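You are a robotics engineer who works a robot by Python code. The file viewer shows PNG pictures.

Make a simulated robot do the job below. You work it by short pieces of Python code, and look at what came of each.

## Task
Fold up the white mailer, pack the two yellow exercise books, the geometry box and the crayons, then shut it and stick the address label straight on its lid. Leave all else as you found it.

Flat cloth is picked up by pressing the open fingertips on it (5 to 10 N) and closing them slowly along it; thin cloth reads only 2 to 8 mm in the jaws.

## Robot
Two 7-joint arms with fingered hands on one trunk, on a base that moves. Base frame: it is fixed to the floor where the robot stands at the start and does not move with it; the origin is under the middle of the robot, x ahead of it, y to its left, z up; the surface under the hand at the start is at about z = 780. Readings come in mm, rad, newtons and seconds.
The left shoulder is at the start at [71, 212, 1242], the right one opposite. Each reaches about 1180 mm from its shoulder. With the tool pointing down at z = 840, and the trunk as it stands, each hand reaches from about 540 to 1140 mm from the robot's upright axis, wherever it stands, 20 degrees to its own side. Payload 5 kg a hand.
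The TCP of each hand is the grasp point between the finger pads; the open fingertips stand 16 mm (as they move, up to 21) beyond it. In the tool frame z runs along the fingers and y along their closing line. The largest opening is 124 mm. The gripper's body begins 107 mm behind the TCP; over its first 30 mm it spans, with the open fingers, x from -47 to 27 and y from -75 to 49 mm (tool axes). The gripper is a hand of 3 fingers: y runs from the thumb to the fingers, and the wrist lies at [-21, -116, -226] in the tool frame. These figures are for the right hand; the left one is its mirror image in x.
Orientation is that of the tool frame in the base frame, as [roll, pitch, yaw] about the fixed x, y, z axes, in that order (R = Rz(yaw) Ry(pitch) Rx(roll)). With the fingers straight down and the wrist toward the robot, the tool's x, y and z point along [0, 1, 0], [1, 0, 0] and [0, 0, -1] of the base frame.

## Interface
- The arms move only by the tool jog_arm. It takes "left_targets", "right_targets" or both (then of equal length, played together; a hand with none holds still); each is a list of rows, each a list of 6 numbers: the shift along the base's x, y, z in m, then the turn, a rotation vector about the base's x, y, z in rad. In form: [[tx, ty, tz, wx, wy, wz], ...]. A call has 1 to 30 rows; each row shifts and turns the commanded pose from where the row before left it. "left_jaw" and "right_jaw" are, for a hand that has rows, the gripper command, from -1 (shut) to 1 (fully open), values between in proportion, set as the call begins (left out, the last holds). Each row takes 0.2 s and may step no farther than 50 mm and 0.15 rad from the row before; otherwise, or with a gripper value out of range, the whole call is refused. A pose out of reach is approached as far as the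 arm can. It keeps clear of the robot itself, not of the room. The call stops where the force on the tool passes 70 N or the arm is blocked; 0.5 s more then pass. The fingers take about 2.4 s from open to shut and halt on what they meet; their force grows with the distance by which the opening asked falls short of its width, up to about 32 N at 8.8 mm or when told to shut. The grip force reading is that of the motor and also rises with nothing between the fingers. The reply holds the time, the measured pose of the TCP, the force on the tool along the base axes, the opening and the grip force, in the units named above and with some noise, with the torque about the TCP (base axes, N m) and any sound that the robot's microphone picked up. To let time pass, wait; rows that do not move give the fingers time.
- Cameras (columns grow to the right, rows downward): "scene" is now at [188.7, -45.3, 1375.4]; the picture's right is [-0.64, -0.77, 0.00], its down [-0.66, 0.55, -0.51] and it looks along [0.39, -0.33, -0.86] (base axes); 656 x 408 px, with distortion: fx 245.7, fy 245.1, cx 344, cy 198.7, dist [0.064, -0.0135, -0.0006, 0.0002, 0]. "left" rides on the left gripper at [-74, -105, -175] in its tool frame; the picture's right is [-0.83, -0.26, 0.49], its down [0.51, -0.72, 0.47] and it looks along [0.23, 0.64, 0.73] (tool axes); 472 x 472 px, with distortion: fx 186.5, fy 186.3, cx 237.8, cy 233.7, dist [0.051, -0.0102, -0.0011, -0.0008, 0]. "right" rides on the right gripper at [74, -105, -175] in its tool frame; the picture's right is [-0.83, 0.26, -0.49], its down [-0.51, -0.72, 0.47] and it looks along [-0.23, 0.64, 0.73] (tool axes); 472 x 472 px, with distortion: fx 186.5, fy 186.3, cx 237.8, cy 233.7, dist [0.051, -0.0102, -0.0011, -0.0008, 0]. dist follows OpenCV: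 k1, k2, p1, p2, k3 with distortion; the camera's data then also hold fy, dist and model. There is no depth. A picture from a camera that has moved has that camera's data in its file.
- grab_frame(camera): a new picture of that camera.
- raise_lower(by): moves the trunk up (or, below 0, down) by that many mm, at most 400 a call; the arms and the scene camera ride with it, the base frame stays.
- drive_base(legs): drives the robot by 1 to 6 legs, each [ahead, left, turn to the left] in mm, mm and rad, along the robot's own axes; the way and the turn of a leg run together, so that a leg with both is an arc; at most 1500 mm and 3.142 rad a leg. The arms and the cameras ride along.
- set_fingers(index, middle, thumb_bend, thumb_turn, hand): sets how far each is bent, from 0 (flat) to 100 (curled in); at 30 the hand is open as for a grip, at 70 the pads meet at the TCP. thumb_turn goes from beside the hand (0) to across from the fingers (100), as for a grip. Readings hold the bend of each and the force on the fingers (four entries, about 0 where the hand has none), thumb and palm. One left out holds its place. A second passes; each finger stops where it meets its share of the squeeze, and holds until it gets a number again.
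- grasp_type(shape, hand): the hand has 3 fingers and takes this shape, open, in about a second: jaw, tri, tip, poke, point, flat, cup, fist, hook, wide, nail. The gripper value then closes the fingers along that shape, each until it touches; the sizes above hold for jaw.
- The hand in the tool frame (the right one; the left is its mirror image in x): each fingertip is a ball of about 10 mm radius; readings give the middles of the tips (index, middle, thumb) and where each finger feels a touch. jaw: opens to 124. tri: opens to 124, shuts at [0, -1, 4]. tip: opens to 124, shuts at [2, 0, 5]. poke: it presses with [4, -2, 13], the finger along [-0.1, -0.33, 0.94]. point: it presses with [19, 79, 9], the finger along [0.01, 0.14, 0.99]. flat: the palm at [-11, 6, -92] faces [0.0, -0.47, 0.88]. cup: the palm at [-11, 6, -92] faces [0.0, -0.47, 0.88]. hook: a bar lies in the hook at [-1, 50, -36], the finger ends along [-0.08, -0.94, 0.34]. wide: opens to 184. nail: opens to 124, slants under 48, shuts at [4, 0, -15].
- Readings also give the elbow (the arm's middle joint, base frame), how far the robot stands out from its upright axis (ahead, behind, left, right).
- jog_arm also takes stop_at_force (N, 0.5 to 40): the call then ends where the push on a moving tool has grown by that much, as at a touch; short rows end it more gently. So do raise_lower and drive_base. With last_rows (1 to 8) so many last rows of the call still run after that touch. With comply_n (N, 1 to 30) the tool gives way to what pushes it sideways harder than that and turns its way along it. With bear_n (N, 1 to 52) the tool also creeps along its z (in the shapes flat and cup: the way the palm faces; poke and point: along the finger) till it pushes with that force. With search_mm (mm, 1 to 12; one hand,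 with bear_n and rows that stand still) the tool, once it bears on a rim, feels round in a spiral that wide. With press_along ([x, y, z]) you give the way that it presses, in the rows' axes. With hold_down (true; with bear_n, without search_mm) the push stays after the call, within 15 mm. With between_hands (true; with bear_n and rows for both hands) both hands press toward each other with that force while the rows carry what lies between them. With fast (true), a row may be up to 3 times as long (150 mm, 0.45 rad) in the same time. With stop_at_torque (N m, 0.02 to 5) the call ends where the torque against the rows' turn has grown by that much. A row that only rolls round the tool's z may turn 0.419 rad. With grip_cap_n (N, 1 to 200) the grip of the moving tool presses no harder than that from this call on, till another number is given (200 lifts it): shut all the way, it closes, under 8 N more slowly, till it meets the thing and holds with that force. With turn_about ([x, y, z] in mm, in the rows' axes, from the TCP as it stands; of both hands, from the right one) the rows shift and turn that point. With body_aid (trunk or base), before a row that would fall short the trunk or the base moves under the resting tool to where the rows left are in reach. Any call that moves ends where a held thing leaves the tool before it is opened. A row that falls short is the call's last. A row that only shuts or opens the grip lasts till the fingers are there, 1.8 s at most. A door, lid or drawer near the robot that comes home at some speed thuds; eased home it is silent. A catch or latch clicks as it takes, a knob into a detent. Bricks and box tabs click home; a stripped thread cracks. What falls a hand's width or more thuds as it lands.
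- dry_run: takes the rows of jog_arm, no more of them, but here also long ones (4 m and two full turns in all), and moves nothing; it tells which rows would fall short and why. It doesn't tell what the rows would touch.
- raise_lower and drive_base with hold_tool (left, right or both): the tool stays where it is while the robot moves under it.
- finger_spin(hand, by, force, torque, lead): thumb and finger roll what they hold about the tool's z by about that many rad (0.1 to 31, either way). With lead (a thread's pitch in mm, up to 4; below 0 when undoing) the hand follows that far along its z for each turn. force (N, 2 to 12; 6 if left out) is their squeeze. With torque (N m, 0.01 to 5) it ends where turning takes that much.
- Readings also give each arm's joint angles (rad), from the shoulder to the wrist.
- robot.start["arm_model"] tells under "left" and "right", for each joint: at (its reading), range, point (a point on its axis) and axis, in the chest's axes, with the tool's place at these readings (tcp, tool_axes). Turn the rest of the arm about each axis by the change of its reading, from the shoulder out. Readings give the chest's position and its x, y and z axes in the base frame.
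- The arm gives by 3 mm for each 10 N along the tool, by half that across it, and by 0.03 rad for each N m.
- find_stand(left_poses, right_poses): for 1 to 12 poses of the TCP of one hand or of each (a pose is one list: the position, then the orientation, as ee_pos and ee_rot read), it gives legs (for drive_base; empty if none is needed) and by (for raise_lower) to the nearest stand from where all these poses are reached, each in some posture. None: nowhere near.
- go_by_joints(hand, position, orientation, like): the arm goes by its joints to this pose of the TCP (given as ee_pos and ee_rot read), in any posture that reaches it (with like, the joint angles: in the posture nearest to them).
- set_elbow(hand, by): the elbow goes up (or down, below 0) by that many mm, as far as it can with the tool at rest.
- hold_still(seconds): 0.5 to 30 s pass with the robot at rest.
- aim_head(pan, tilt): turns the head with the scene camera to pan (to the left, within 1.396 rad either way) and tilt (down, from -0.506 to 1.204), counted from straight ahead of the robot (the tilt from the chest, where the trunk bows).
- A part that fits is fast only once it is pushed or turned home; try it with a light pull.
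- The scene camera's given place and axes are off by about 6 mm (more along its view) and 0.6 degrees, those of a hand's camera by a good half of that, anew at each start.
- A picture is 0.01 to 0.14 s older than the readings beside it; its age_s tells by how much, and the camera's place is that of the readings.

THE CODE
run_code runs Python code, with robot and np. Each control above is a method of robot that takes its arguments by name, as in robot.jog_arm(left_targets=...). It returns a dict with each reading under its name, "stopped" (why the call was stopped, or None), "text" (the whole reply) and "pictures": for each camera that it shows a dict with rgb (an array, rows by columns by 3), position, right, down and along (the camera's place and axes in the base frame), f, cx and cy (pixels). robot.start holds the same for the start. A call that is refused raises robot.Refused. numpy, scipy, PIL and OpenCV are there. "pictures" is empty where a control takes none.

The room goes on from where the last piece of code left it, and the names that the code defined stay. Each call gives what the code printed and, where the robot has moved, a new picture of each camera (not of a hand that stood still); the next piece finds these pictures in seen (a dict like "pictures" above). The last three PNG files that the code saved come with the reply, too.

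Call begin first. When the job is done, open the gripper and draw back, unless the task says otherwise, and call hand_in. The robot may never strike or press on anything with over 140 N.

Request:
begin()

```text
The code runs in /workdir/runs/start0.
time: 0.0
left_ee_pos: [592.3, -104.7, 979.5]
left_ee_rot: [3.141, -0.001, 1.57]
left_contact_force: [0.6, 0.2, 0.3]
left_ft_torque: [0.01, 0.03, -0.01]
left_grip_width: 123.4
left_grasp_force: 0.0
left_shape: jaw
left_bend: [30.0, 30.0, 30.0, 97.0]
left_finger forces: [0.1, 0.0, 0.0, 0.0, 0.0, 0.1]
left_fingertips: [[-8.5, 72.1, 3.8], [16.1, 71.9, 5.8], [0.1, -71.2, 1.9]]
left_joint angles: [1.478, 0.279, -1.122, 2.149, 0.496, -2.011, 1.318]
left_elbow: [475.5, 313.7, 1005.9]
right_ee_pos: [379.1, -580.2, 983.5]
right_ee_rot: [-3.141, 0.0, 1.571]
right_contact_force: [-0.3, -0.2, -0.2]
right_ft_torque: [0.03, -0.03, 0.03]
right_grip_width: 123.6
right_grasp_force: 0.0
right_shape: jaw
right_bend: [30.0, 30.0, 30.0, 97.0]
right_finger forces: [0.0, 0.0, 0.0, 0.0, 0.0, 0.0]
right_fingertips: [[10.0, 71.2, 3.5], [-15.0, 71.8, 5.4], [0.3, -71.9, 2.5]]
right_joint angles: [0.789, 2.37, -1.108, 2.316, 1.651, -0.007, 0.246]
right_elbow: [-15.9, -571.1, 1551.7]
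trunk travel left (down, up): [-436.0, 127.0]
robot x, y, heading: [-1.0, -1.2, 0.003]
stands out: [688.0, 260.0, 399.0, 689.0]
chest position: [53.1, 0.6, 1251.6]
chest axes: [[0.8916, 0.0, -0.4529], [0.0, 1.0, 0.0], [0.4529, 0.0, 0.8916]]
head pan, tilt: [-0.696, 1.031]
at 0 s; pictures: scene, right, left
```

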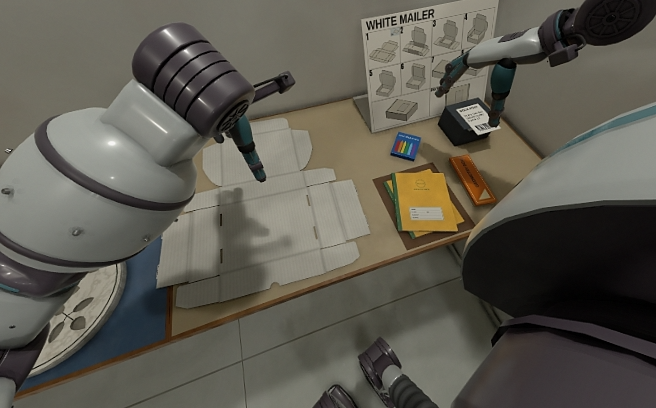

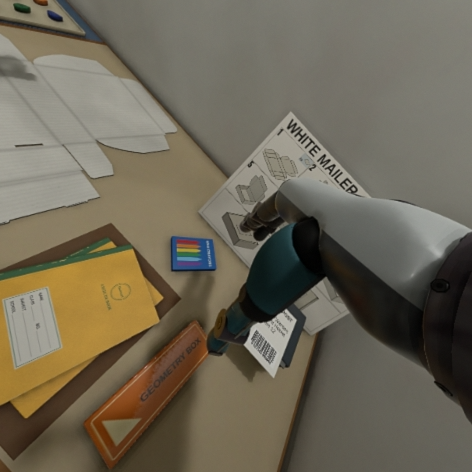

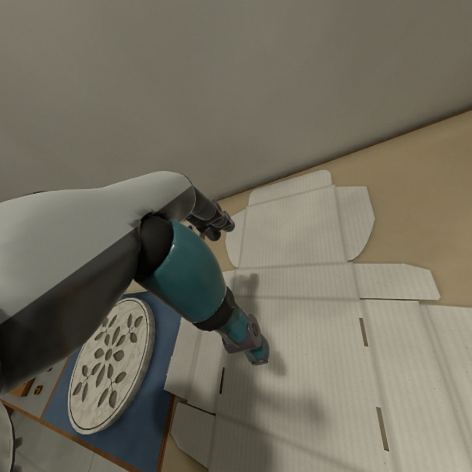

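```python
import numpy as np, cv2, json
from PIL import Image
s=robot.start
print([k for k in s.keys()])
for k,v in s['pictures'].items():
    print(k,{a:b for a,b in v.items() if a!='rgb'})
print(json.dumps(s['arm_model'],default=lambda o:np.array(o).tolist()))
def save(img,name,scale=2,box=None):
    im=Image.fromarray(np.array(img).astype(np.uint8))
    if box: im=im.crop(box)
    im=im.resize((int(im.width*scale),int(im.height*scale)),Image.BICUBIC)
    im.save(name)
save(s['pictures']['scene']['rgb'],'a.png',6,(350,0,520,140))
save(s['pictures']['scene']['rgb'],'b.png',4,(140,90,400,330))
```

```text
['stopped', 'text', 'time', 'left_ee_pos', 'left_ee_rot', 'left_contact_force', 'left_ft_torque', 'left_grip_width', 'left_grasp_force', 'left_shape', 'left_bend', 'left_finger forces', 'left_fingertips', 'left_joint angles', 'left_elbow', 'right_ee_pos', 'right_ee_rot', 'right_contact_force', 'right_ft_torque', 'right_grip_width', 'right_grasp_force', 'right_shape', 'right_bend', 'right_finger forces', 'right_fingertips', 'right_joint angles', 'right_elbow', 'trunk travel left (down, up)', 'robot x, y, heading', 'stands out', 'chest position', 'chest axes', 'head pan, tilt', 'pictures', 'arm_model']
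scene {'position': array([ 188.7,  -45.3, 1375.4]), 'right': array([-0.6413, -0.7673,  0.    ]), 'down': array([-0.6583,  0.5502, -0.5136]), 'along': array([ 0.3941, -0.3294, -0.858 ]), 'f': 245.7, 'cx': 344.0, 'cy': 198.7, 'fy': 245.1, 'dist': array([ 0.064 , -0.0135, -0.0006,  0.0002,  0.    ]), 'model': 'radial', 'age_s': 0.101}
right {'position': array([ 274. , -508.5, 1157. ]), 'right': array([ 0.2622, -0.8307,  0.4912]), 'down': array([-0.7204, -0.5071, -0.4731]), 'along': array([ 0.6421, -0.2298, -0.7314]), 'f': 186.5, 'cx': 237.8, 'cy': 233.7, 'fy': 186.3, 'dist': array([ 0.051 , -0.0102, -0.0011, -0.0008,  0.    ]), 'model': 'radial', 'age_s': 0.091}
left {'position': array([ 487.1, -177.9, 1153.2]), 'right': array([-0.2617, -0.8301, -0.4924]), 'down': array([-0.7224,  0.5069, -0.4705]), 'along': array([ 0.6402,  0.2326, -0.7323]), 'f': 186.5, 'cx': 237.8, 'cy': 233.7, 'fy': 186.3, 'dist': array([ 0.051 , -0.0102, -0.0011, -0.0008,  0.    ]), 'model': 'radial', 'age_s': 0.088}
{"left": {"at": [1.47777, 0.2789, -1.1226, 2.1485, 0.49602, -2.0101, 1.3172], "range": [[-1.15192, 2.96706], [-0.40143, 2.56563], [-2.56563, 2.56563], [0.03491, 2.51327], [-2.86234, 2.86234], [-2.00713, 2.00713], [-3.00197, 3.00197]], "point": [[20.0, 127.9, 0.0], [20.0, 211.7, 0.0], [157.4, 251.2, -12.8], [488.2, 312.4, -28.1], [482.8, 179.8, 32.5], [398.1, -83.3, 149.8], [447.5, -83.3, 125.6]], "axis": [[0.0, -1.0, 0.0], [0.093, 0.0, 0.9957], [-0.9572, -0.2754, 0.0894], [0.035, -0.4165, -0.9085], [0.282, 0.8762, -0.3908], [-0.4255, -0.2509, -0.8695], [-0.8982, -0.0002, 0.4396]], "slides": [false, false, false, false, false, false, false], "tcp": [603.5, -104.6, 1.2], "tool_axes": [[-0.0001, 1.0, 0.0], [0.8916, 0.0001, 0.4528], [0.4528, 0.0001, -0.8916]]}, "right": {"at": [0.78819, 2.36946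, -1.10776, 2.31535, 1.65038, -0.00716, 0.24539], "range": [[-1.15192, 2.96706], [-0.40143, 2.56563], [-2.56563, 2.56563], [0.03491, 2.51327], [-2.86234, 2.86234], [-2.00713, 2.00713], [-3.00197, 3.00197]], "point": [[20.0, -128.0, 0.0], [20.0, -211.7, 0.0], [-52.9, -311.9, 72.5], [-195.8, -568.5, 237.2], [-63.4, -602.4, 186.4], [207.2, -601.9, 56.3], [256.6, -601.9, 32.2]], "axis": [[0.0, -1.0, 0.0], [-0.7051, 0.0, -0.7091], [-0.508, -0.6977, 0.5051], [0.4098, 0.32, 0.8542], [0.9014, 0.0014, -0.433], [0.1067, -0.9699, 0.219], [0.8984, -0.0003, -0.4393]], "slides": [false, false, false, false, false, false, false], "tcp": [412.6, -580.7, -92.2], "tool_axes": [[0.0, 1.0, -0.0008], [0.8915, 0.0004, 0.4531], [0.4531, -0.0007, -0.8915]]}}
at 0 s; pictures: a.png, b.png
```

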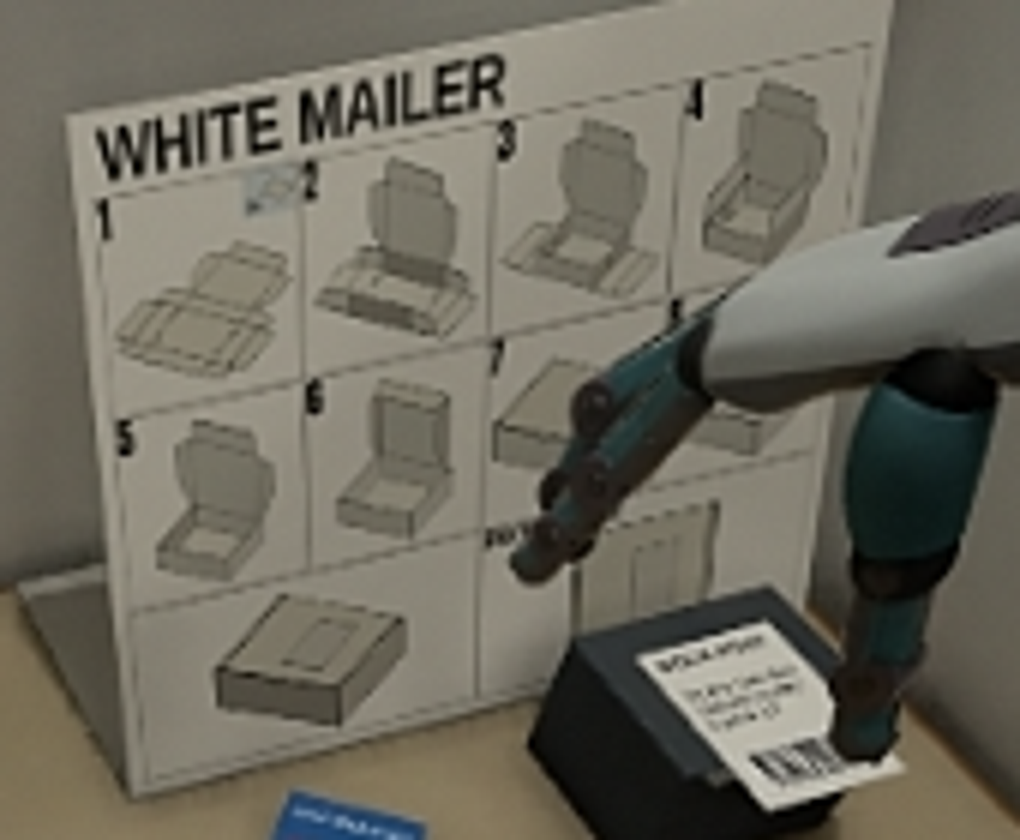

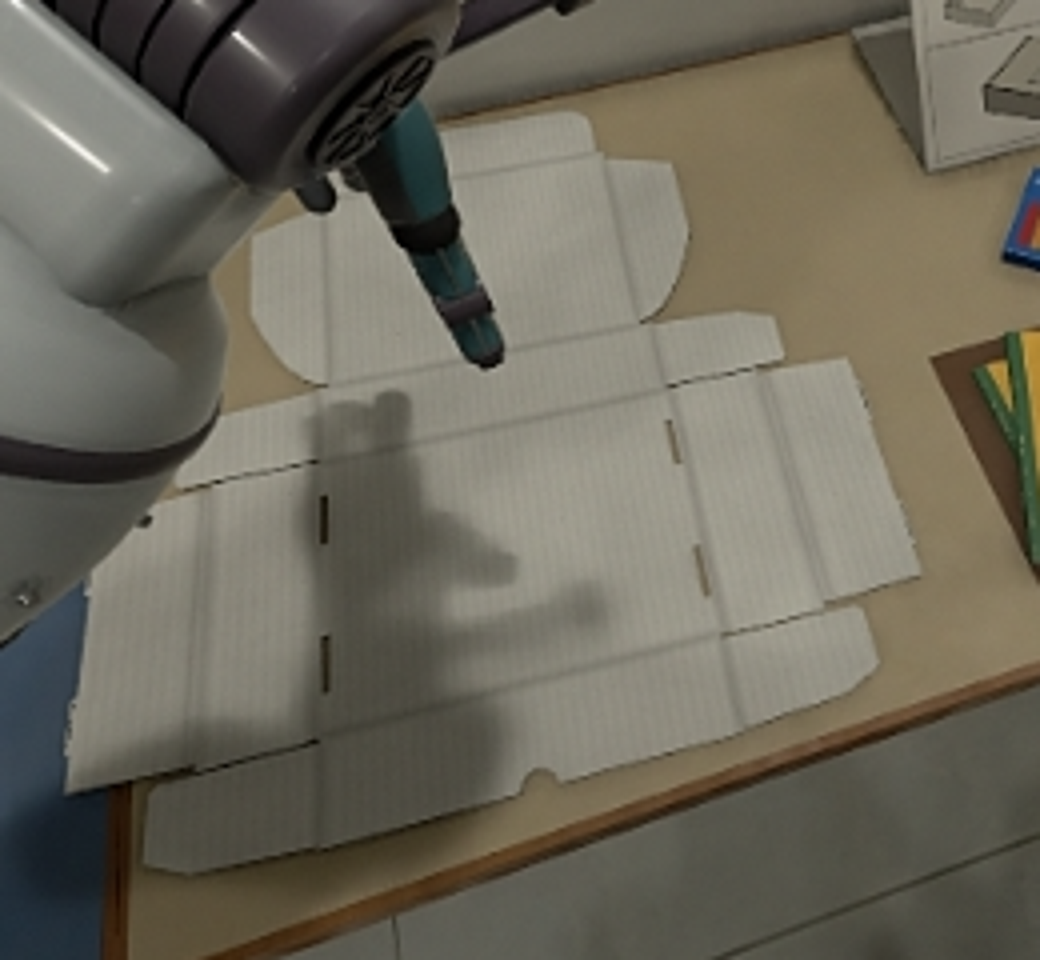

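```python
from scipy.spatial.transform import Rotation as Rot
from PIL import ImageDraw
def K_of(p): return np.array([[p['f'],0,p['cx']],[0,p.get('fy',p['f']),p['cy']],[0,0,1.]])
def Rc(p): return np.array([p['right'],p['down'],p['along']],float)
def ray(p,u,v):
    x=cv2.undistortPointsIter(np.array([[[u,v]]],float),K_of(p),np.array(p['dist'],float),None,None,(3,50,1e-9))[0,0]
    d=Rc(p).T@np.array([x[0],x[1],1.]); return np.array(p['position'],float),d/np.linalg.norm(d)
def onz(p,u,v,z=780):
    o,d=ray(p,u,v); return o+d*(z-o[2])/d[2]
def proj(p,P):
    P=np.atleast_2d(np.array(P,float)); c=(P-p['position'])@Rc(p).T
    z=np.where(c[:,2]>1e-3,c[:,2],np.nan)
    x=c[:,0]/z;y=c[:,1]/z;r2=x*x+y*y;k1,k2,p1,p2,k3=p['dist']
    r2=np.where(r2>4.5,np.nan,r2)
    f=1+k1*r2+k2*r2*r2+k3*r2**3
    xd=x*f+2*p1*x*y+p2*(r2+2*x*x);yd=y*f+p1*(r2+2*y*y)+2*p2*x*y
    return np.stack([p['f']*xd+p['cx'],p.get('fy',p['f'])*yd+p['cy']],1)
def tri(obs):
    A=np.zeros((3,3));b=np.zeros(3)
    rs=[ray(*o) for o in obs]
    for o,d in rs:
        M=np.eye(3)-np.outer(d,d);A+=M;b+=M@o
    X=np.linalg.solve(A,b)
    return X,[round(float(np.linalg.norm(np.cross(X-o,d))),1) for o,d in rs]
def ortho(p,name,x0,x1,y0,y1,z=780,s=1.5,grid=50,gain=1.0):
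    # picture: up=+x, left=+y
    H=int((x1-x0)*s);W=int((y1-y0)*s)
    yy,xx=np.meshgrid(y1-np.arange(W)/s,x1-np.arange(H)/s)
    uv=proj(p,np.stack([xx.ravel(),yy.ravel(),np.full(xx.size,z)],1))
    uv=np.nan_to_num(uv,nan=-10).astype(np.float32)
    im=cv2.remap(np.array(p['rgb']).astype(np.uint8),uv[:,0].reshape(H,W),uv[:,1].reshape(H,W),cv2.INTER_CUBIC)
    im=np.clip(im.astype(float)*gain,0,255).astype(np.uint8)
    im=Image.fromarray(im);d=ImageDraw.Draw(im,'RGBA')
    if grid:
        for x in range(int(np.ceil(x0/grid))*grid,int(x1)+1,grid):
            d.line([(0,(x1-x)*s),(W,(x1-x)*s)],fill=(255,0,0,50));d.text((2,(x1-x)*s),str(x),fill=(255,255,0,255))
        for y in range(int(np.ceil(y0/grid))*grid,int(y1)+1,grid):
            d.line([((y1-y)*s,0),((y1-y)*s,H)],fill=(255,0,0,50));d.text(((y1-y)*s+2,2),str(y),fill=(255,255,0,255))
    if name: im.save(name)
    return im
P0=s['pictures']
ortho(P0['scene'],'a.png',200,1000,-900,400,s=1.0)
ortho(P0['left'],'b.png',200,1000,-600,400,s=1.2)
ortho(P0['right'],'c.png',200,1000,-900,100,s=1.2)
```

```text
at 0 s; pictures: a.png, b.png, c.png
```

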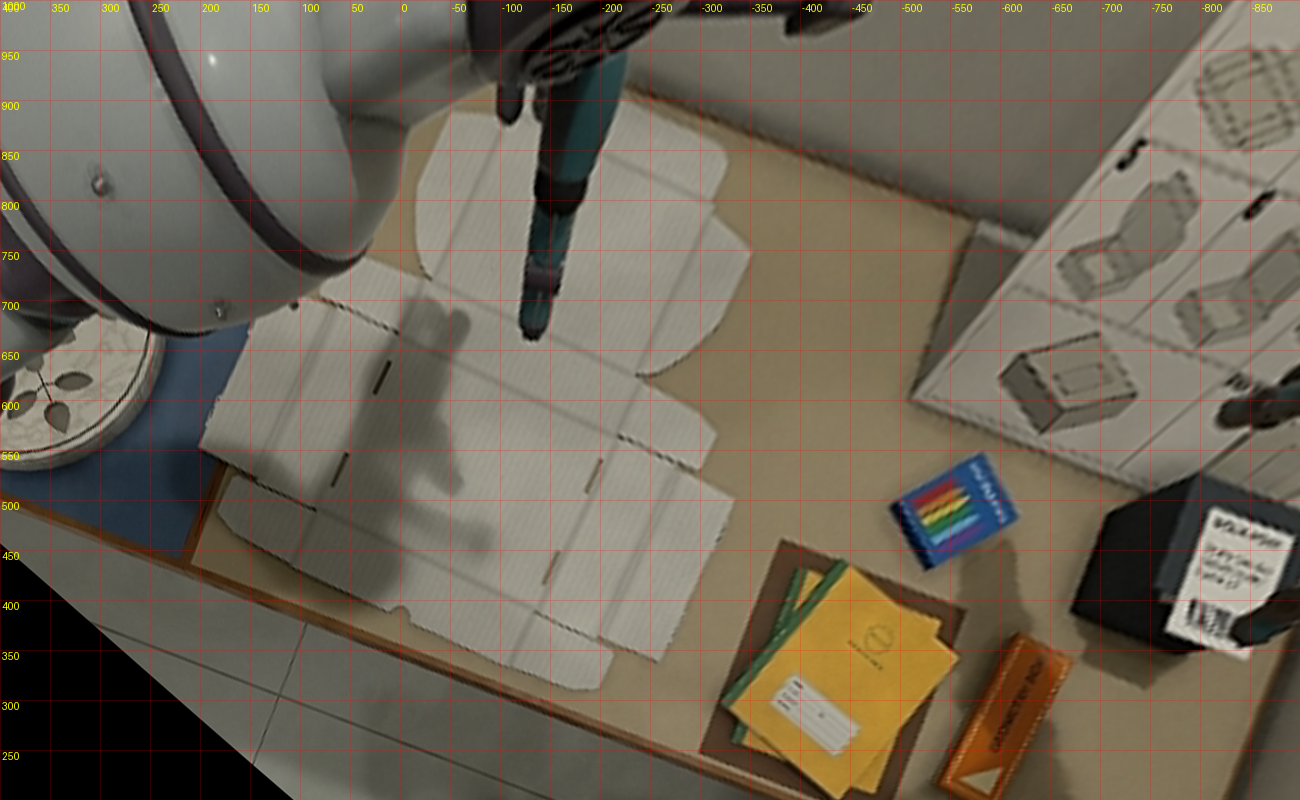

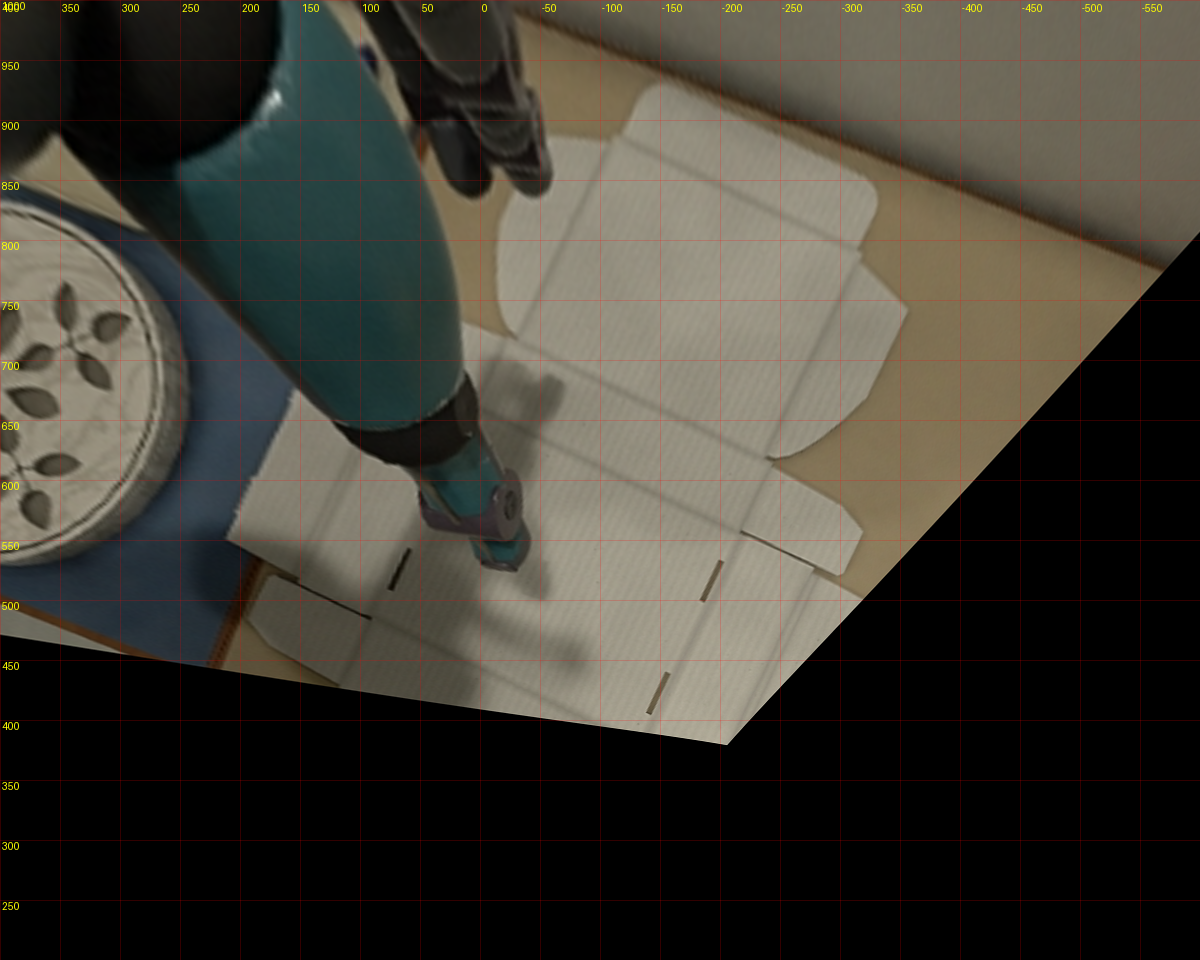

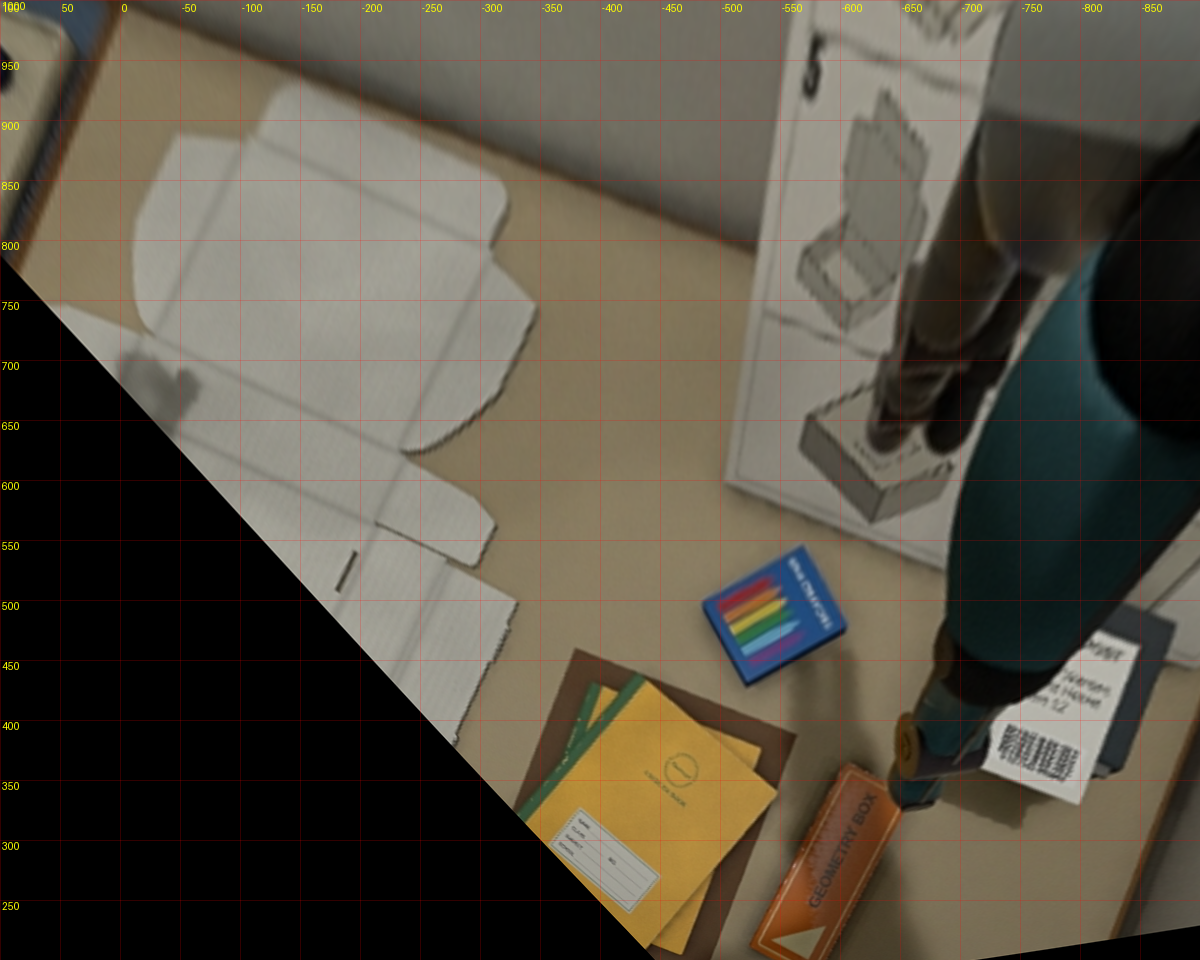

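```python
views={}
for i,(pan,tilt) in enumerate([(0.7,0.8),(-1.3,0.7),(-0.3,0.3)]):
    r=robot.aim_head(pan=pan,tilt=tilt)
    p=robot.grab_frame(camera='scene')['pictures']['scene']
    views[i]=p
    save(p['rgb'],'abc'[i]+'.png',2)
print(r['text'])
```

```text
time: 5.9
left_ee_pos: [592.3, -104.7, 979.5]
left_ee_rot: [3.141, -0.001, 1.57]
left_contact_force: [-0.5, 0.8, 0.1]
left_ft_torque: [-0.02, 0.03, -0.01]
left_grip_width: 123.4
left_grasp_force: 0.0
left_shape: jaw
left_bend: [30.0, 30.0, 30.0, 97.0]
left_finger forces: [0.1, 0.0, 0.1, 0.0, 0.0, 0.1]
left_fingertips: [[-8.5, 72.1, 3.8], [16.1, 71.9, 5.8], [0.1, -71.2, 1.9]]
left_joint angles: [1.478, 0.279, -1.122, 2.149, 0.496, -2.011, 1.318]
left_elbow: [475.5, 313.7, 1005.9]
right_ee_pos: [379.1, -580.1, 983.5]
right_ee_rot: [-3.141, 0.0, 1.571]
right_contact_force: [0.0, 0.0, -1.1]
right_ft_torque: [0.03, 0.01, -0.01]
right_grip_width: 123.7
right_grasp_force: 0.1
right_shape: jaw
right_bend: [30.0, 30.0, 30.0, 97.0]
right_finger forces: [0.1, 0.1, 0.0, 0.1, 0.1, 0.0]
right_fingertips: [[10.0, 71.2, 3.5], [-15.0, 71.8, 5.4], [0.3, -71.9, 2.5]]
right_joint angles: [0.789, 2.37, -1.108, 2.316, 1.651, -0.007, 0.246]
right_elbow: [-15.9, -571.1, 1551.7]
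trunk travel left (down, up): [-436.0, 127.0]
robot x, y, heading: [-1.0, -1.2, 0.003]
stands out: [688.0, 260.0, 399.0, 689.0]
chest position: [53.1, 0.6, 1251.6]
chest axes: [[0.8916, 0.0, -0.4528], [0.0, 1.0, 0.0], [0.4528, 0.0, 0.8916]]
head pan, tilt: [-0.3, 0.3]
at 6 s; pictures: scene, a.png, b.png, c.png
```

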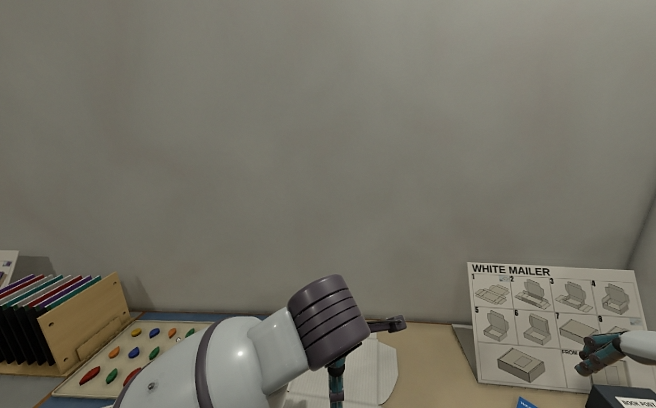

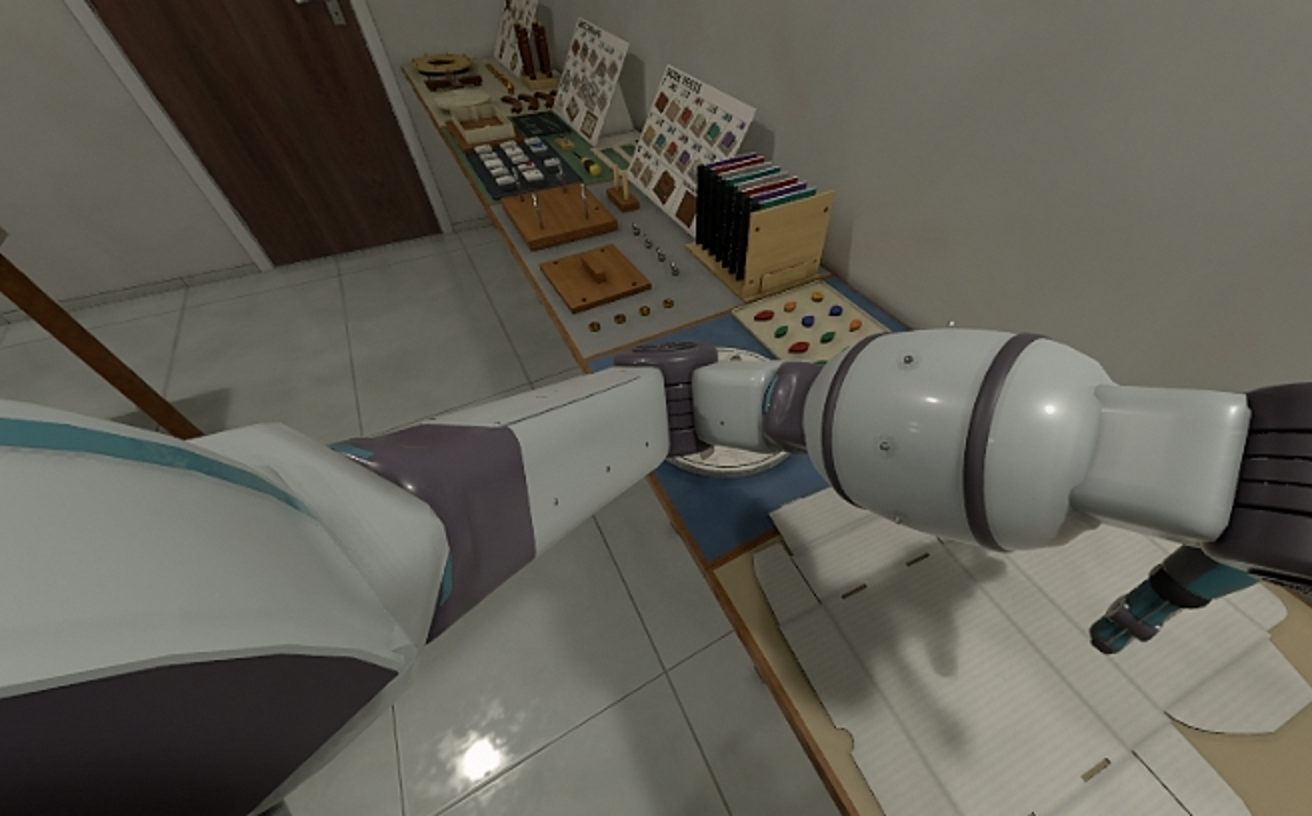

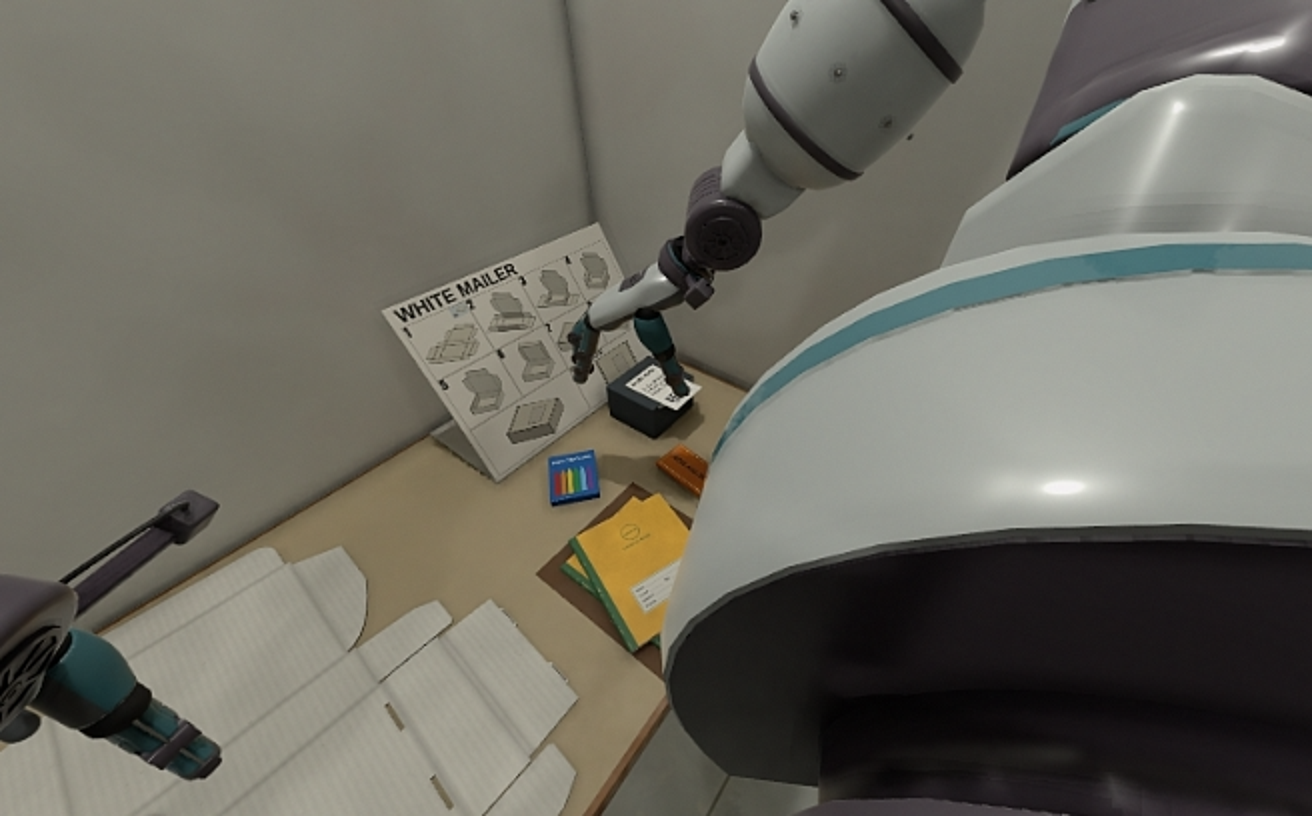

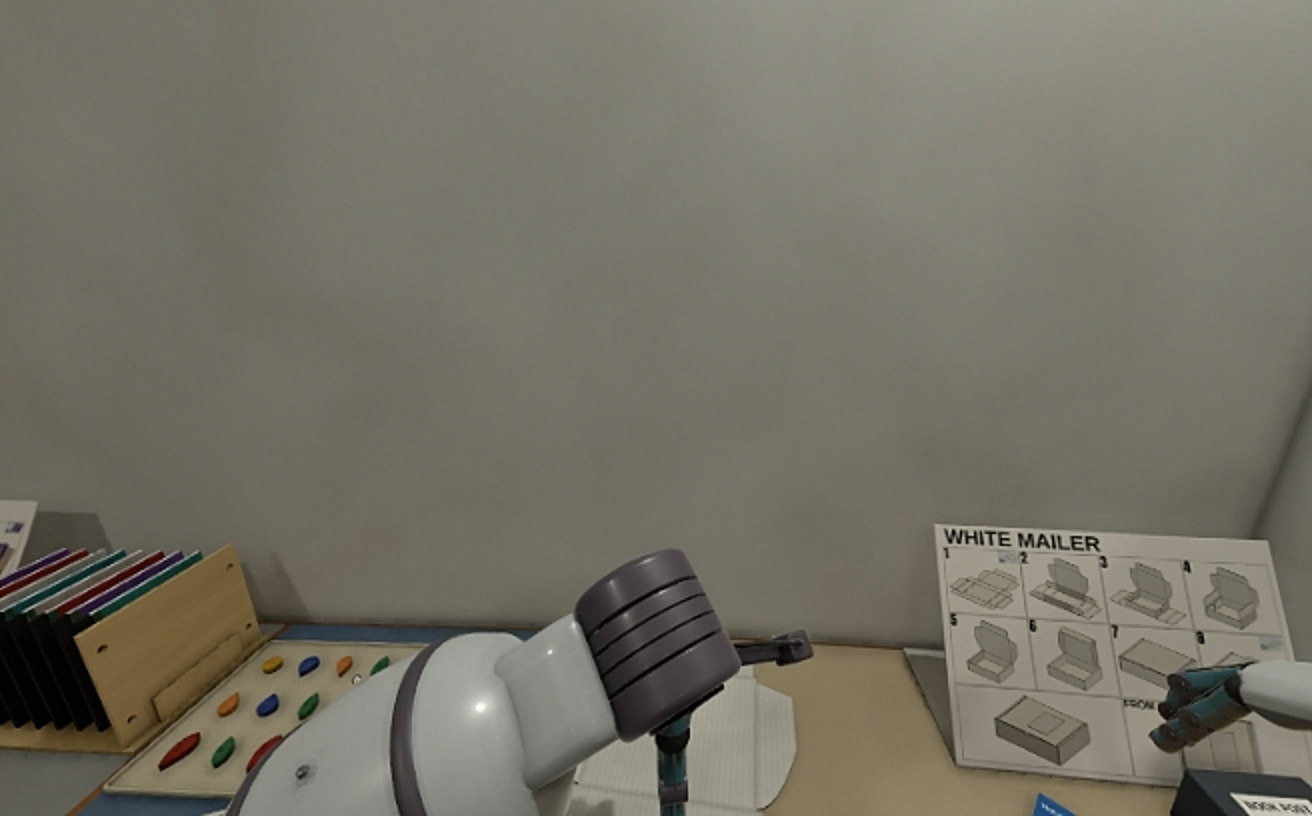

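```python
print(tri([(P0['scene'],361,19),(P0['right'],293,111)]))
print(tri([(P0['scene'],372,133),(P0['right'],198,211)]))
print(tri([(P0['scene'],456.3,108.7),(P0['right'],262,300)]))
print('label corners',tri([(P0['scene'],478.5,135),(P0['right'],244,345)]),tri([(P0['scene'],501,128),(P0['right'],274,378)]))
last=r
def upd(r):
    global last
    last=r; return r
def Rof(h,r=None): return Rot.from_euler('xyz',(r or last)[h+'_ee_rot']).as_matrix()
def Pof(h,r=None): return np.array((r or last)[h+'_ee_pos'],float)
def tips(h,r=None):
    r=r or last
    return Pof(h,r)+np.array(r[h+'_fingertips'])@Rof(h,r).T
def brief(r=None,hs=('left','right')):
    r=r or last
    if r.get('stopped'): print('STOPPED:',r['stopped'])
    for h in hs:
        print(h,'pos',np.round(r[h+'_ee_pos'],1),'rot',np.round(r[h+'_ee_rot'],3),'F',r[h+'_contact_force'],'w',r[h+'_grip_width'],'gf',r[h+'_grasp_force'],'ff',r[h+'_finger forces'],'elb',np.round(r[h+'_elbow']),'q',np.round(r[h+'_joint angles'],2))
    extra(r)
KNOWN=set(s.keys())
def extra(r):
    for k in r:
        if k not in KNOWN: print('  *',k,':',r[k])
    for ln in r['text'].split('\n'):
        if ln.split(':')[0] not in r: print('  >',ln)
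def seg(p0,R0,p1,R1,step=40,astep=0.12,n=None):
    dp=np.array(p1,float)-p0; w=Rot.from_matrix(R1@R0.T).as_rotvec()
    if n is None: n=max(1,int(np.ceil(np.linalg.norm(dp)/step)),int(np.ceil(np.linalg.norm(w)/astep)))
    return [list(dp/n/1000)+list(w/n)]*n
def look(cam):
    return robot.grab_frame(camera=cam)['pictures'][cam]
np.set_printoptions(suppress=True,linewidth=200,precision=3)
rr=robot.dry_run(right_targets=[[0,0.1,0,0,0,0]])
print(rr['text'])
```

```text
(array([ 740.42562496, -565.37100206, 1044.09212941]), [0.3, 0.3])
(array([ 594.04813917, -504.53724341,  787.18277938]), [0.0, 0.0])
(array([ 430.54738553, -686.73084023,  874.11166788]), [12.5, 12.5])
label corners (array([ 344.59875731, -679.36497124,  851.49199456]), [0.9, 0.9]) (array([ 318.02098831, -737.46711498,  861.13371167]), [0.3, 0.3])
right hand would fall short: row 1 (row 1: joint 4 at its end (1 is at the shoulder); short by 6.0 mm and 0.0 rad; the last pose is in reach with the trunk moved by 50.0 mm; with body_aid the robot looks for a place from which the rows are in reach)
right fingertips at the last pose, as now bent (base frame): [[451.0, -472.0, 978.0], [452.0, -497.0, 977.0], [308.0, -481.0, 980.0]]
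at 6 s; pictures: scene
```

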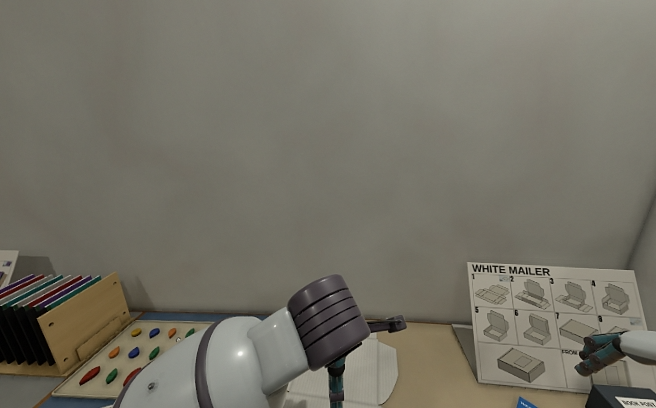

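```python
for i,(pan,tilt) in enumerate([(1.39,0.3),(-1.39,0.2),(0,1.2)]):
    r=upd(robot.aim_head(pan=pan,tilt=tilt))
    p=look('scene')
    views[i]=p
    save(p['rgb'],'abc'[i]+'.png',1.5)
```

```text
at 13 s; pictures: scene, a.png, b.png, c.png
```

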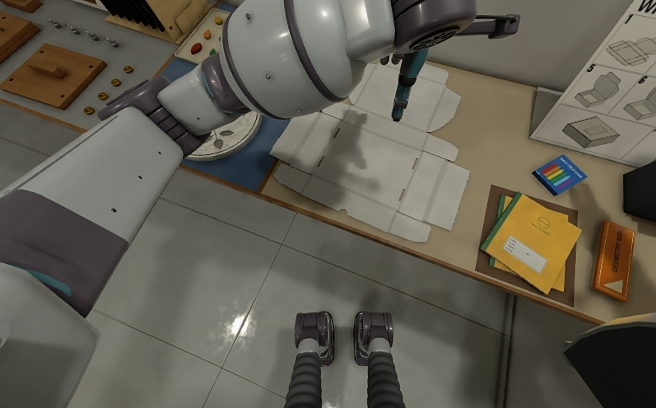

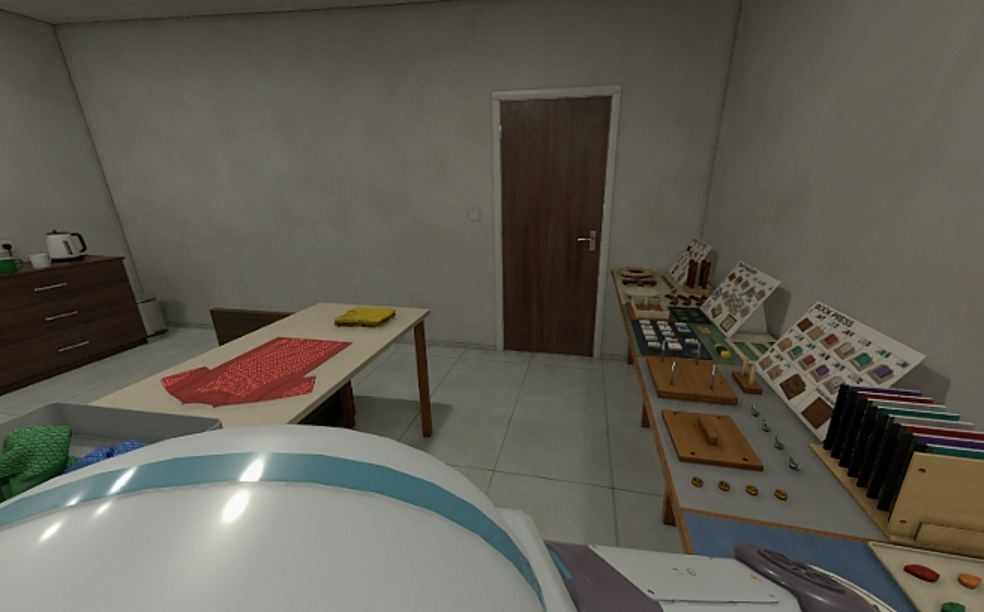

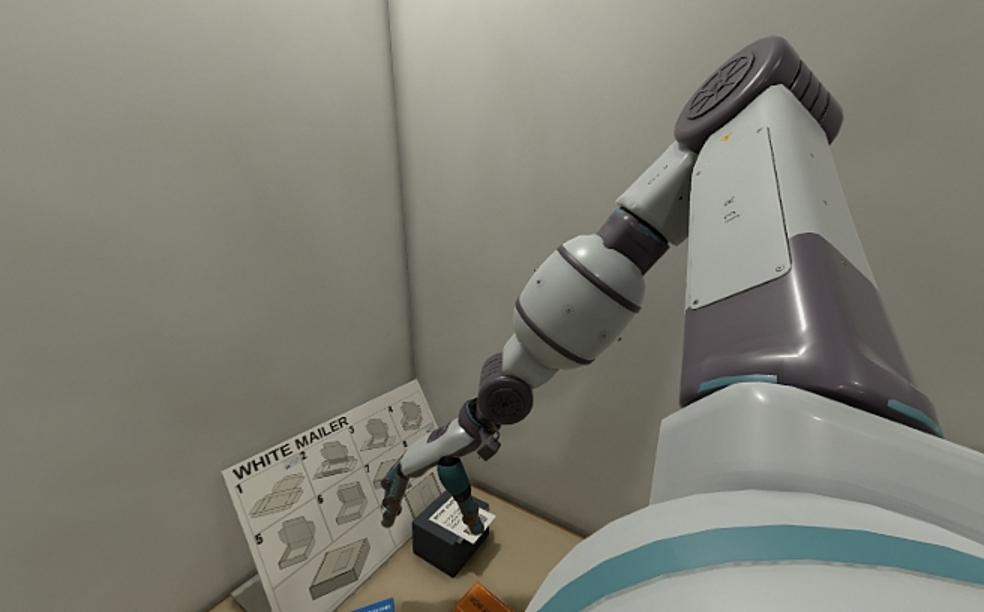

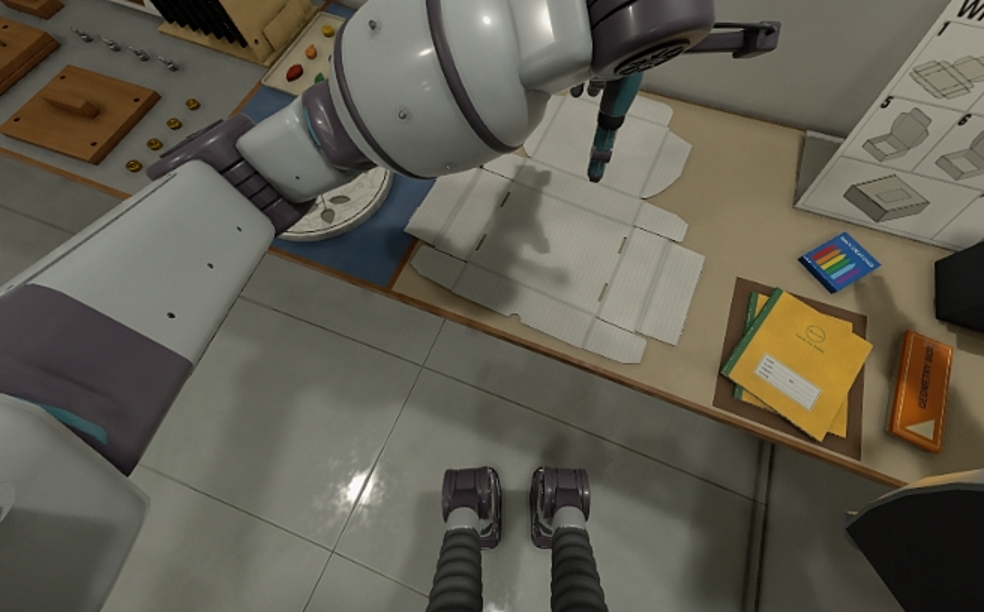

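```python
TH=np.radians(-20.5)
U=np.array([np.cos(TH),np.sin(TH),0]);V=np.array([-np.sin(TH),np.cos(TH),0]);Z=np.array([0,0,1.])
def uv(P): P=np.array(P); return np.round([P@U,P@V,P[2]],1)
for px in [(430,309),(285,425),(220,420)]:
    print(uv(onz(views[0],px[0]/1.5,px[1]/1.5,760)))
for px in [(392,288),(875,484),(806,131),(668,93),(418,240)]:
    print(uv(onz(views[2],px[0]/1.5,px[1]/1.5,780)))
print('floor/wall',uv(onz(views[2],770/1.5,450/1.5,0)),uv(onz(views[2],760/1.5,600/1.5,0)))
AM=s['arm_model']
def fk(h,q,chest=None):
    m=AM[h]
    cp,ca=chest if chest else (np.array(last['chest position']),np.array(last['chest axes']).T)
    R=np.eye(3);t=np.zeros(3);pts=[];axs=[]
    for i in range(7):
        p=R@np.array(m['point'][i])+t;a=R@np.array(m['axis'][i]);a/=np.linalg.norm(a)
        pts.append(p);axs.append(a)
        Ri=Rot.from_rotvec(a*(q[i]-m['at'][i])).as_matrix()
        R=Ri@R;t=Ri@(t-p)+p
    tcp=R@np.array(m['tcp'])+t;Rt=R@np.array(m['tool_axes']).T
    return cp+ca@tcp,ca@Rt,cp+np.array(pts)@ca.T,np.array(axs)@ca.T
for h in ('left','right'):
    a=fk(h,last[h+'_joint angles']);print(a[0],a[1],a[2],sep='\n')
print(last['chest axes'],Rof('left'))
```

```text
[-717.1 2014.9  760. ]
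[-717.6  956.3  760. ]
[-922.6  950.5  760. ]
[338.2 352.1 780. ]
[ 309.2 -405.9  780. ]
[ 925.5 -265.4  780. ]
[941.3   8.8 780. ]
[438.8 351.9 780. ]
floor/wall [ 464.4 -728.3    0. ] [  43.1 -738.     0. ]
[ 591.763 -103.779  979.823]
[[-0.001  1.     0.   ]
 [ 1.     0.001 -0.   ]
 [-0.     0.    -1.   ]]
[[  70.932  128.5   1242.544]
 [  70.932  212.3   1242.544]
 [ 187.656  251.814 1168.946]
 [ 475.71   313.056 1005.605]
 [ 498.298  180.491 1062.178]
 [ 475.801  -82.52  1205.265]
 [ 508.906  -82.5   1161.333]]
[ 379.212 -579.832  982.883]
[[ 0.001  1.     0.001]
 [ 1.    -0.001  0.   ]
 [ 0.     0.001 -1.   ]]
[[  70.932 -127.4   1242.544]
 [  70.932 -211.1   1242.544]
 [  38.666 -311.244 1340.219]
 [ -14.388 -567.73  1551.855]
 [  80.704 -601.623 1446.651]
 [ 263.166 -601.108 1208.206]
 [ 296.324 -601.103 1164.369]]
[[0.8916, 0.0, -0.4528], [0.0, 1.0, 0.0], [0.4528, 0.0, 0.8916]] [[ 0.001  1.     0.001]
 [ 1.    -0.001  0.001]
 [ 0.001  0.001 -1.   ]]
at 13 s; pictures: none, as the robot has not moved
```

```python
TH=np.radians(-23)
T=Rot.from_euler('z',TH).as_matrix()   # table frame -> base
def uv(P): return np.round(T.T@np.array(P,float),1)
r=upd(robot.drive_base(legs=[[-165,200,0],[0,0,TH]]))
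brief(r);print(r['robot x, y, heading'],r['chest position'])
r=upd(robot.aim_head(pan=0,tilt=0.6))
```

```text
left pos [ 338.8 -128.9  979.5] rot [3.141 0.001 1.164] F [0.0, 1.2, -0.1] w 123.4 gf 0.1 ff [0.0, 0.0, 0.0, 0.0, 0.0, 0.0] elb [ 395.  301. 1007.] q [ 1.48  0.28 -1.12  2.15  0.5  -2.01  1.32]
right pos [ -44.1 -481.9  983.1] rot [-3.141  0.     1.167] F [0.8, 0.4, 1.0] w 123.7 gf 0.0 ff [0.0, 0.1, 0.0, 0.0, 0.0, 0.1] elb [-402. -315. 1550.] q [ 0.79  2.37 -1.11  2.32  1.65 -0.01  0.25]
[-163.0, 199.7, -0.408] [-113.9, 179.8, 1250.6]
at 18 s; pictures: scene, right, left
```

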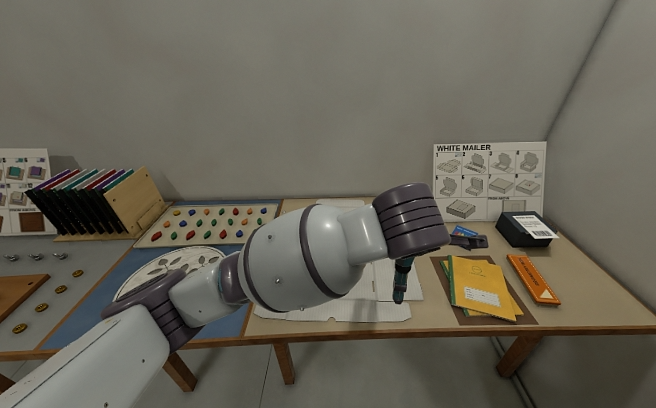

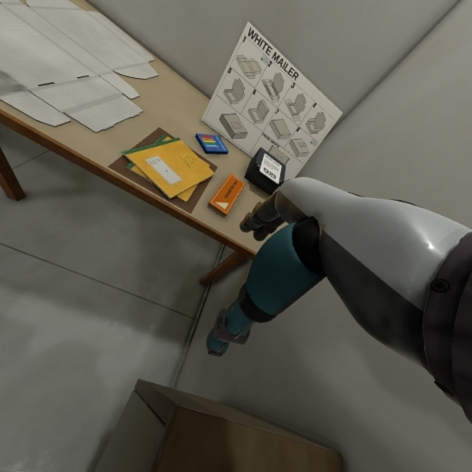

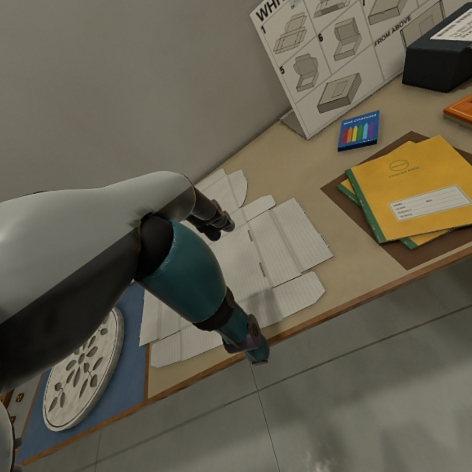

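```python
def cvt(p):
    q=dict(p)
    for k in ('position','right','down','along'): q[k]=T.T@np.array(p[k],float)
    return q
def look(cam): return cvt(robot.grab_frame(camera=cam)['pictures'][cam])
def Rof(h,r=None): return T.T@Rot.from_euler('xyz',(r or last)[h+'_ee_rot']).as_matrix()
def Pof(h,r=None): return T.T@np.array((r or last)[h+'_ee_pos'],float)
def Fof(h,r=None): return T.T@np.array((r or last)[h+'_contact_force'],float)
def chest(): return T.T@np.array(last['chest position']),T.T@np.array(last['chest axes']).T
_fk=fk
def FK(h,q,ch=None): return _fk(h,q,ch or chest())
def nrm(v): v=np.array(v,float); return v/np.linalg.norm(v)
def Rzy(z,y):
    z=nrm(z);y=np.array(y,float);y=nrm(y-z*(y@z));return np.stack([np.cross(y,z),y,z],1)
def rx(a): return Rot.from_euler('x',a,degrees=True).as_matrix()
def ry(a): return Rot.from_euler('y',a,degrees=True).as_matrix()
def rz(a): return Rot.from_euler('z',a,degrees=True).as_matrix()
RD=Rzy([0,0,-1],[1,0,0])
def brief(r=None,hs=('left','right')):
    r=r or last
    if r.get('stopped'): print('STOPPED:',r['stopped'])
    for h in hs:
        R=Rof(h,r)
        print(h,'P',np.round(Pof(h,r),1),'z',np.round(R[:,2],2),'y',np.round(R[:,1],2),'F',np.round(Fof(h,r),1),'w',r[h+'_grip_width'],'gf',r[h+'_grasp_force'],'ff',r[h+'_finger forces'],'\n    elb',uv(r[h+'_elbow']).round(),'q',np.round(r[h+'_joint angles'],2),'tips',tips(h,r).round(1).tolist())
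    extra(r)
def tob(rows): return [list(map(float,np.r_[T@np.array(x[:3]),T@np.array(x[3:])])) for x in rows]
def rows_for(h,wps,step=40,astep=0.12,start=None):
    p,R=start or (Pof(h),Rof(h));rows=[]
    for w in wps:
        p1=np.array(w[0],float);R1=w[1] if w[1] is not None else R
        rows+=seg(p,R,p1,R1,step,astep,w[2] if len(w)>2 else None);p,R=p1,R1
    return rows
def jog(left=None,right=None,**kw):
    # rows in table frame
    n=max(len(left or []),len(right or []))
    L=(left+[[0]*6]*(n-len(left))) if left is not None else None
    Rr=(right+[[0]*6]*(n-len(right))) if right is not None else None
    for i in range(0,n,30):
        a=dict(kw)
        if L is not None: a['left_targets']=tob(L[i:i+30])
        if Rr is not None: a['right_targets']=tob(Rr[i:i+30])
        r=upd(robot.jog_arm(**a))
        if r['stopped']: break
    return r
def mv(h,*wps,step=40,astep=0.12,jaw=None,quiet=False,**kw):
    rows=rows_for(h,wps,step,astep)
    if jaw is not None: kw[h+'_jaw']=jaw
    r=jog(**{h:rows},**kw)
    if not quiet: brief(r,(h,))
    elif r['stopped']: print('STOPPED',r['stopped'])
    return r
def dry(h,*wps):
    rows=rows_for(h,wps,step=1000,astep=3)
    r=robot.dry_run(**{h+'_targets':tob(rows)});print(r['text'].split('\n')[0]);return r
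def gbj(h,p,R,like=None):
    kw={} if like is None else {'like':[float(x) for x in like]}
    r=upd(robot.go_by_joints(hand=h,position=[float(x) for x in T@np.array(p,float)],orientation=[float(x) for x in Rot.from_matrix(T@R).as_euler('xyz')],**kw));brief(r,(h,));return r
brief()
dry('left',([450,420,1050],RD))
dry('right',([450,-380,1020],RD),([620,-450,1000],RD))
```

```text
left P [360.8  13.2 979.6] z [ 0.  0. -1.] y [ 1.   -0.01  0.  ] F [ 0.4 -0.1 -0.1] w 123.4 gf 0.1 ff [0.1, 0.1, 0.0, 0.0, 0.1, 0.0] 
    elb [ 246.  432. 1007.] q [ 1.48  0.28 -1.12  2.15  0.5  -2.01  1.32] tips [[432.9, 4.3, 975.8], [432.8, 29.0, 973.9], [289.6, 13.7, 977.7]]
right P [ 146.5 -462.9  981.4] z [ 0. -0. -1.] y [ 1.   -0.01  0.  ] F [-0.2 -0.1 -0.5] w 123.7 gf 0.0 ff [0.0, 0.0, 0.1, 0.0, 0.0, 0.0] 
    elb [-246. -449. 1552.] q [ 0.79  2.37 -1.11  2.32  1.65 -0.01  0.25] tips [[217.8, -453.4, 977.9], [218.2, -478.4, 976.0], [74.6, -462.2, 978.9]]
every row is in reach
every row is in reach
at 18 s; pictures: scene
```

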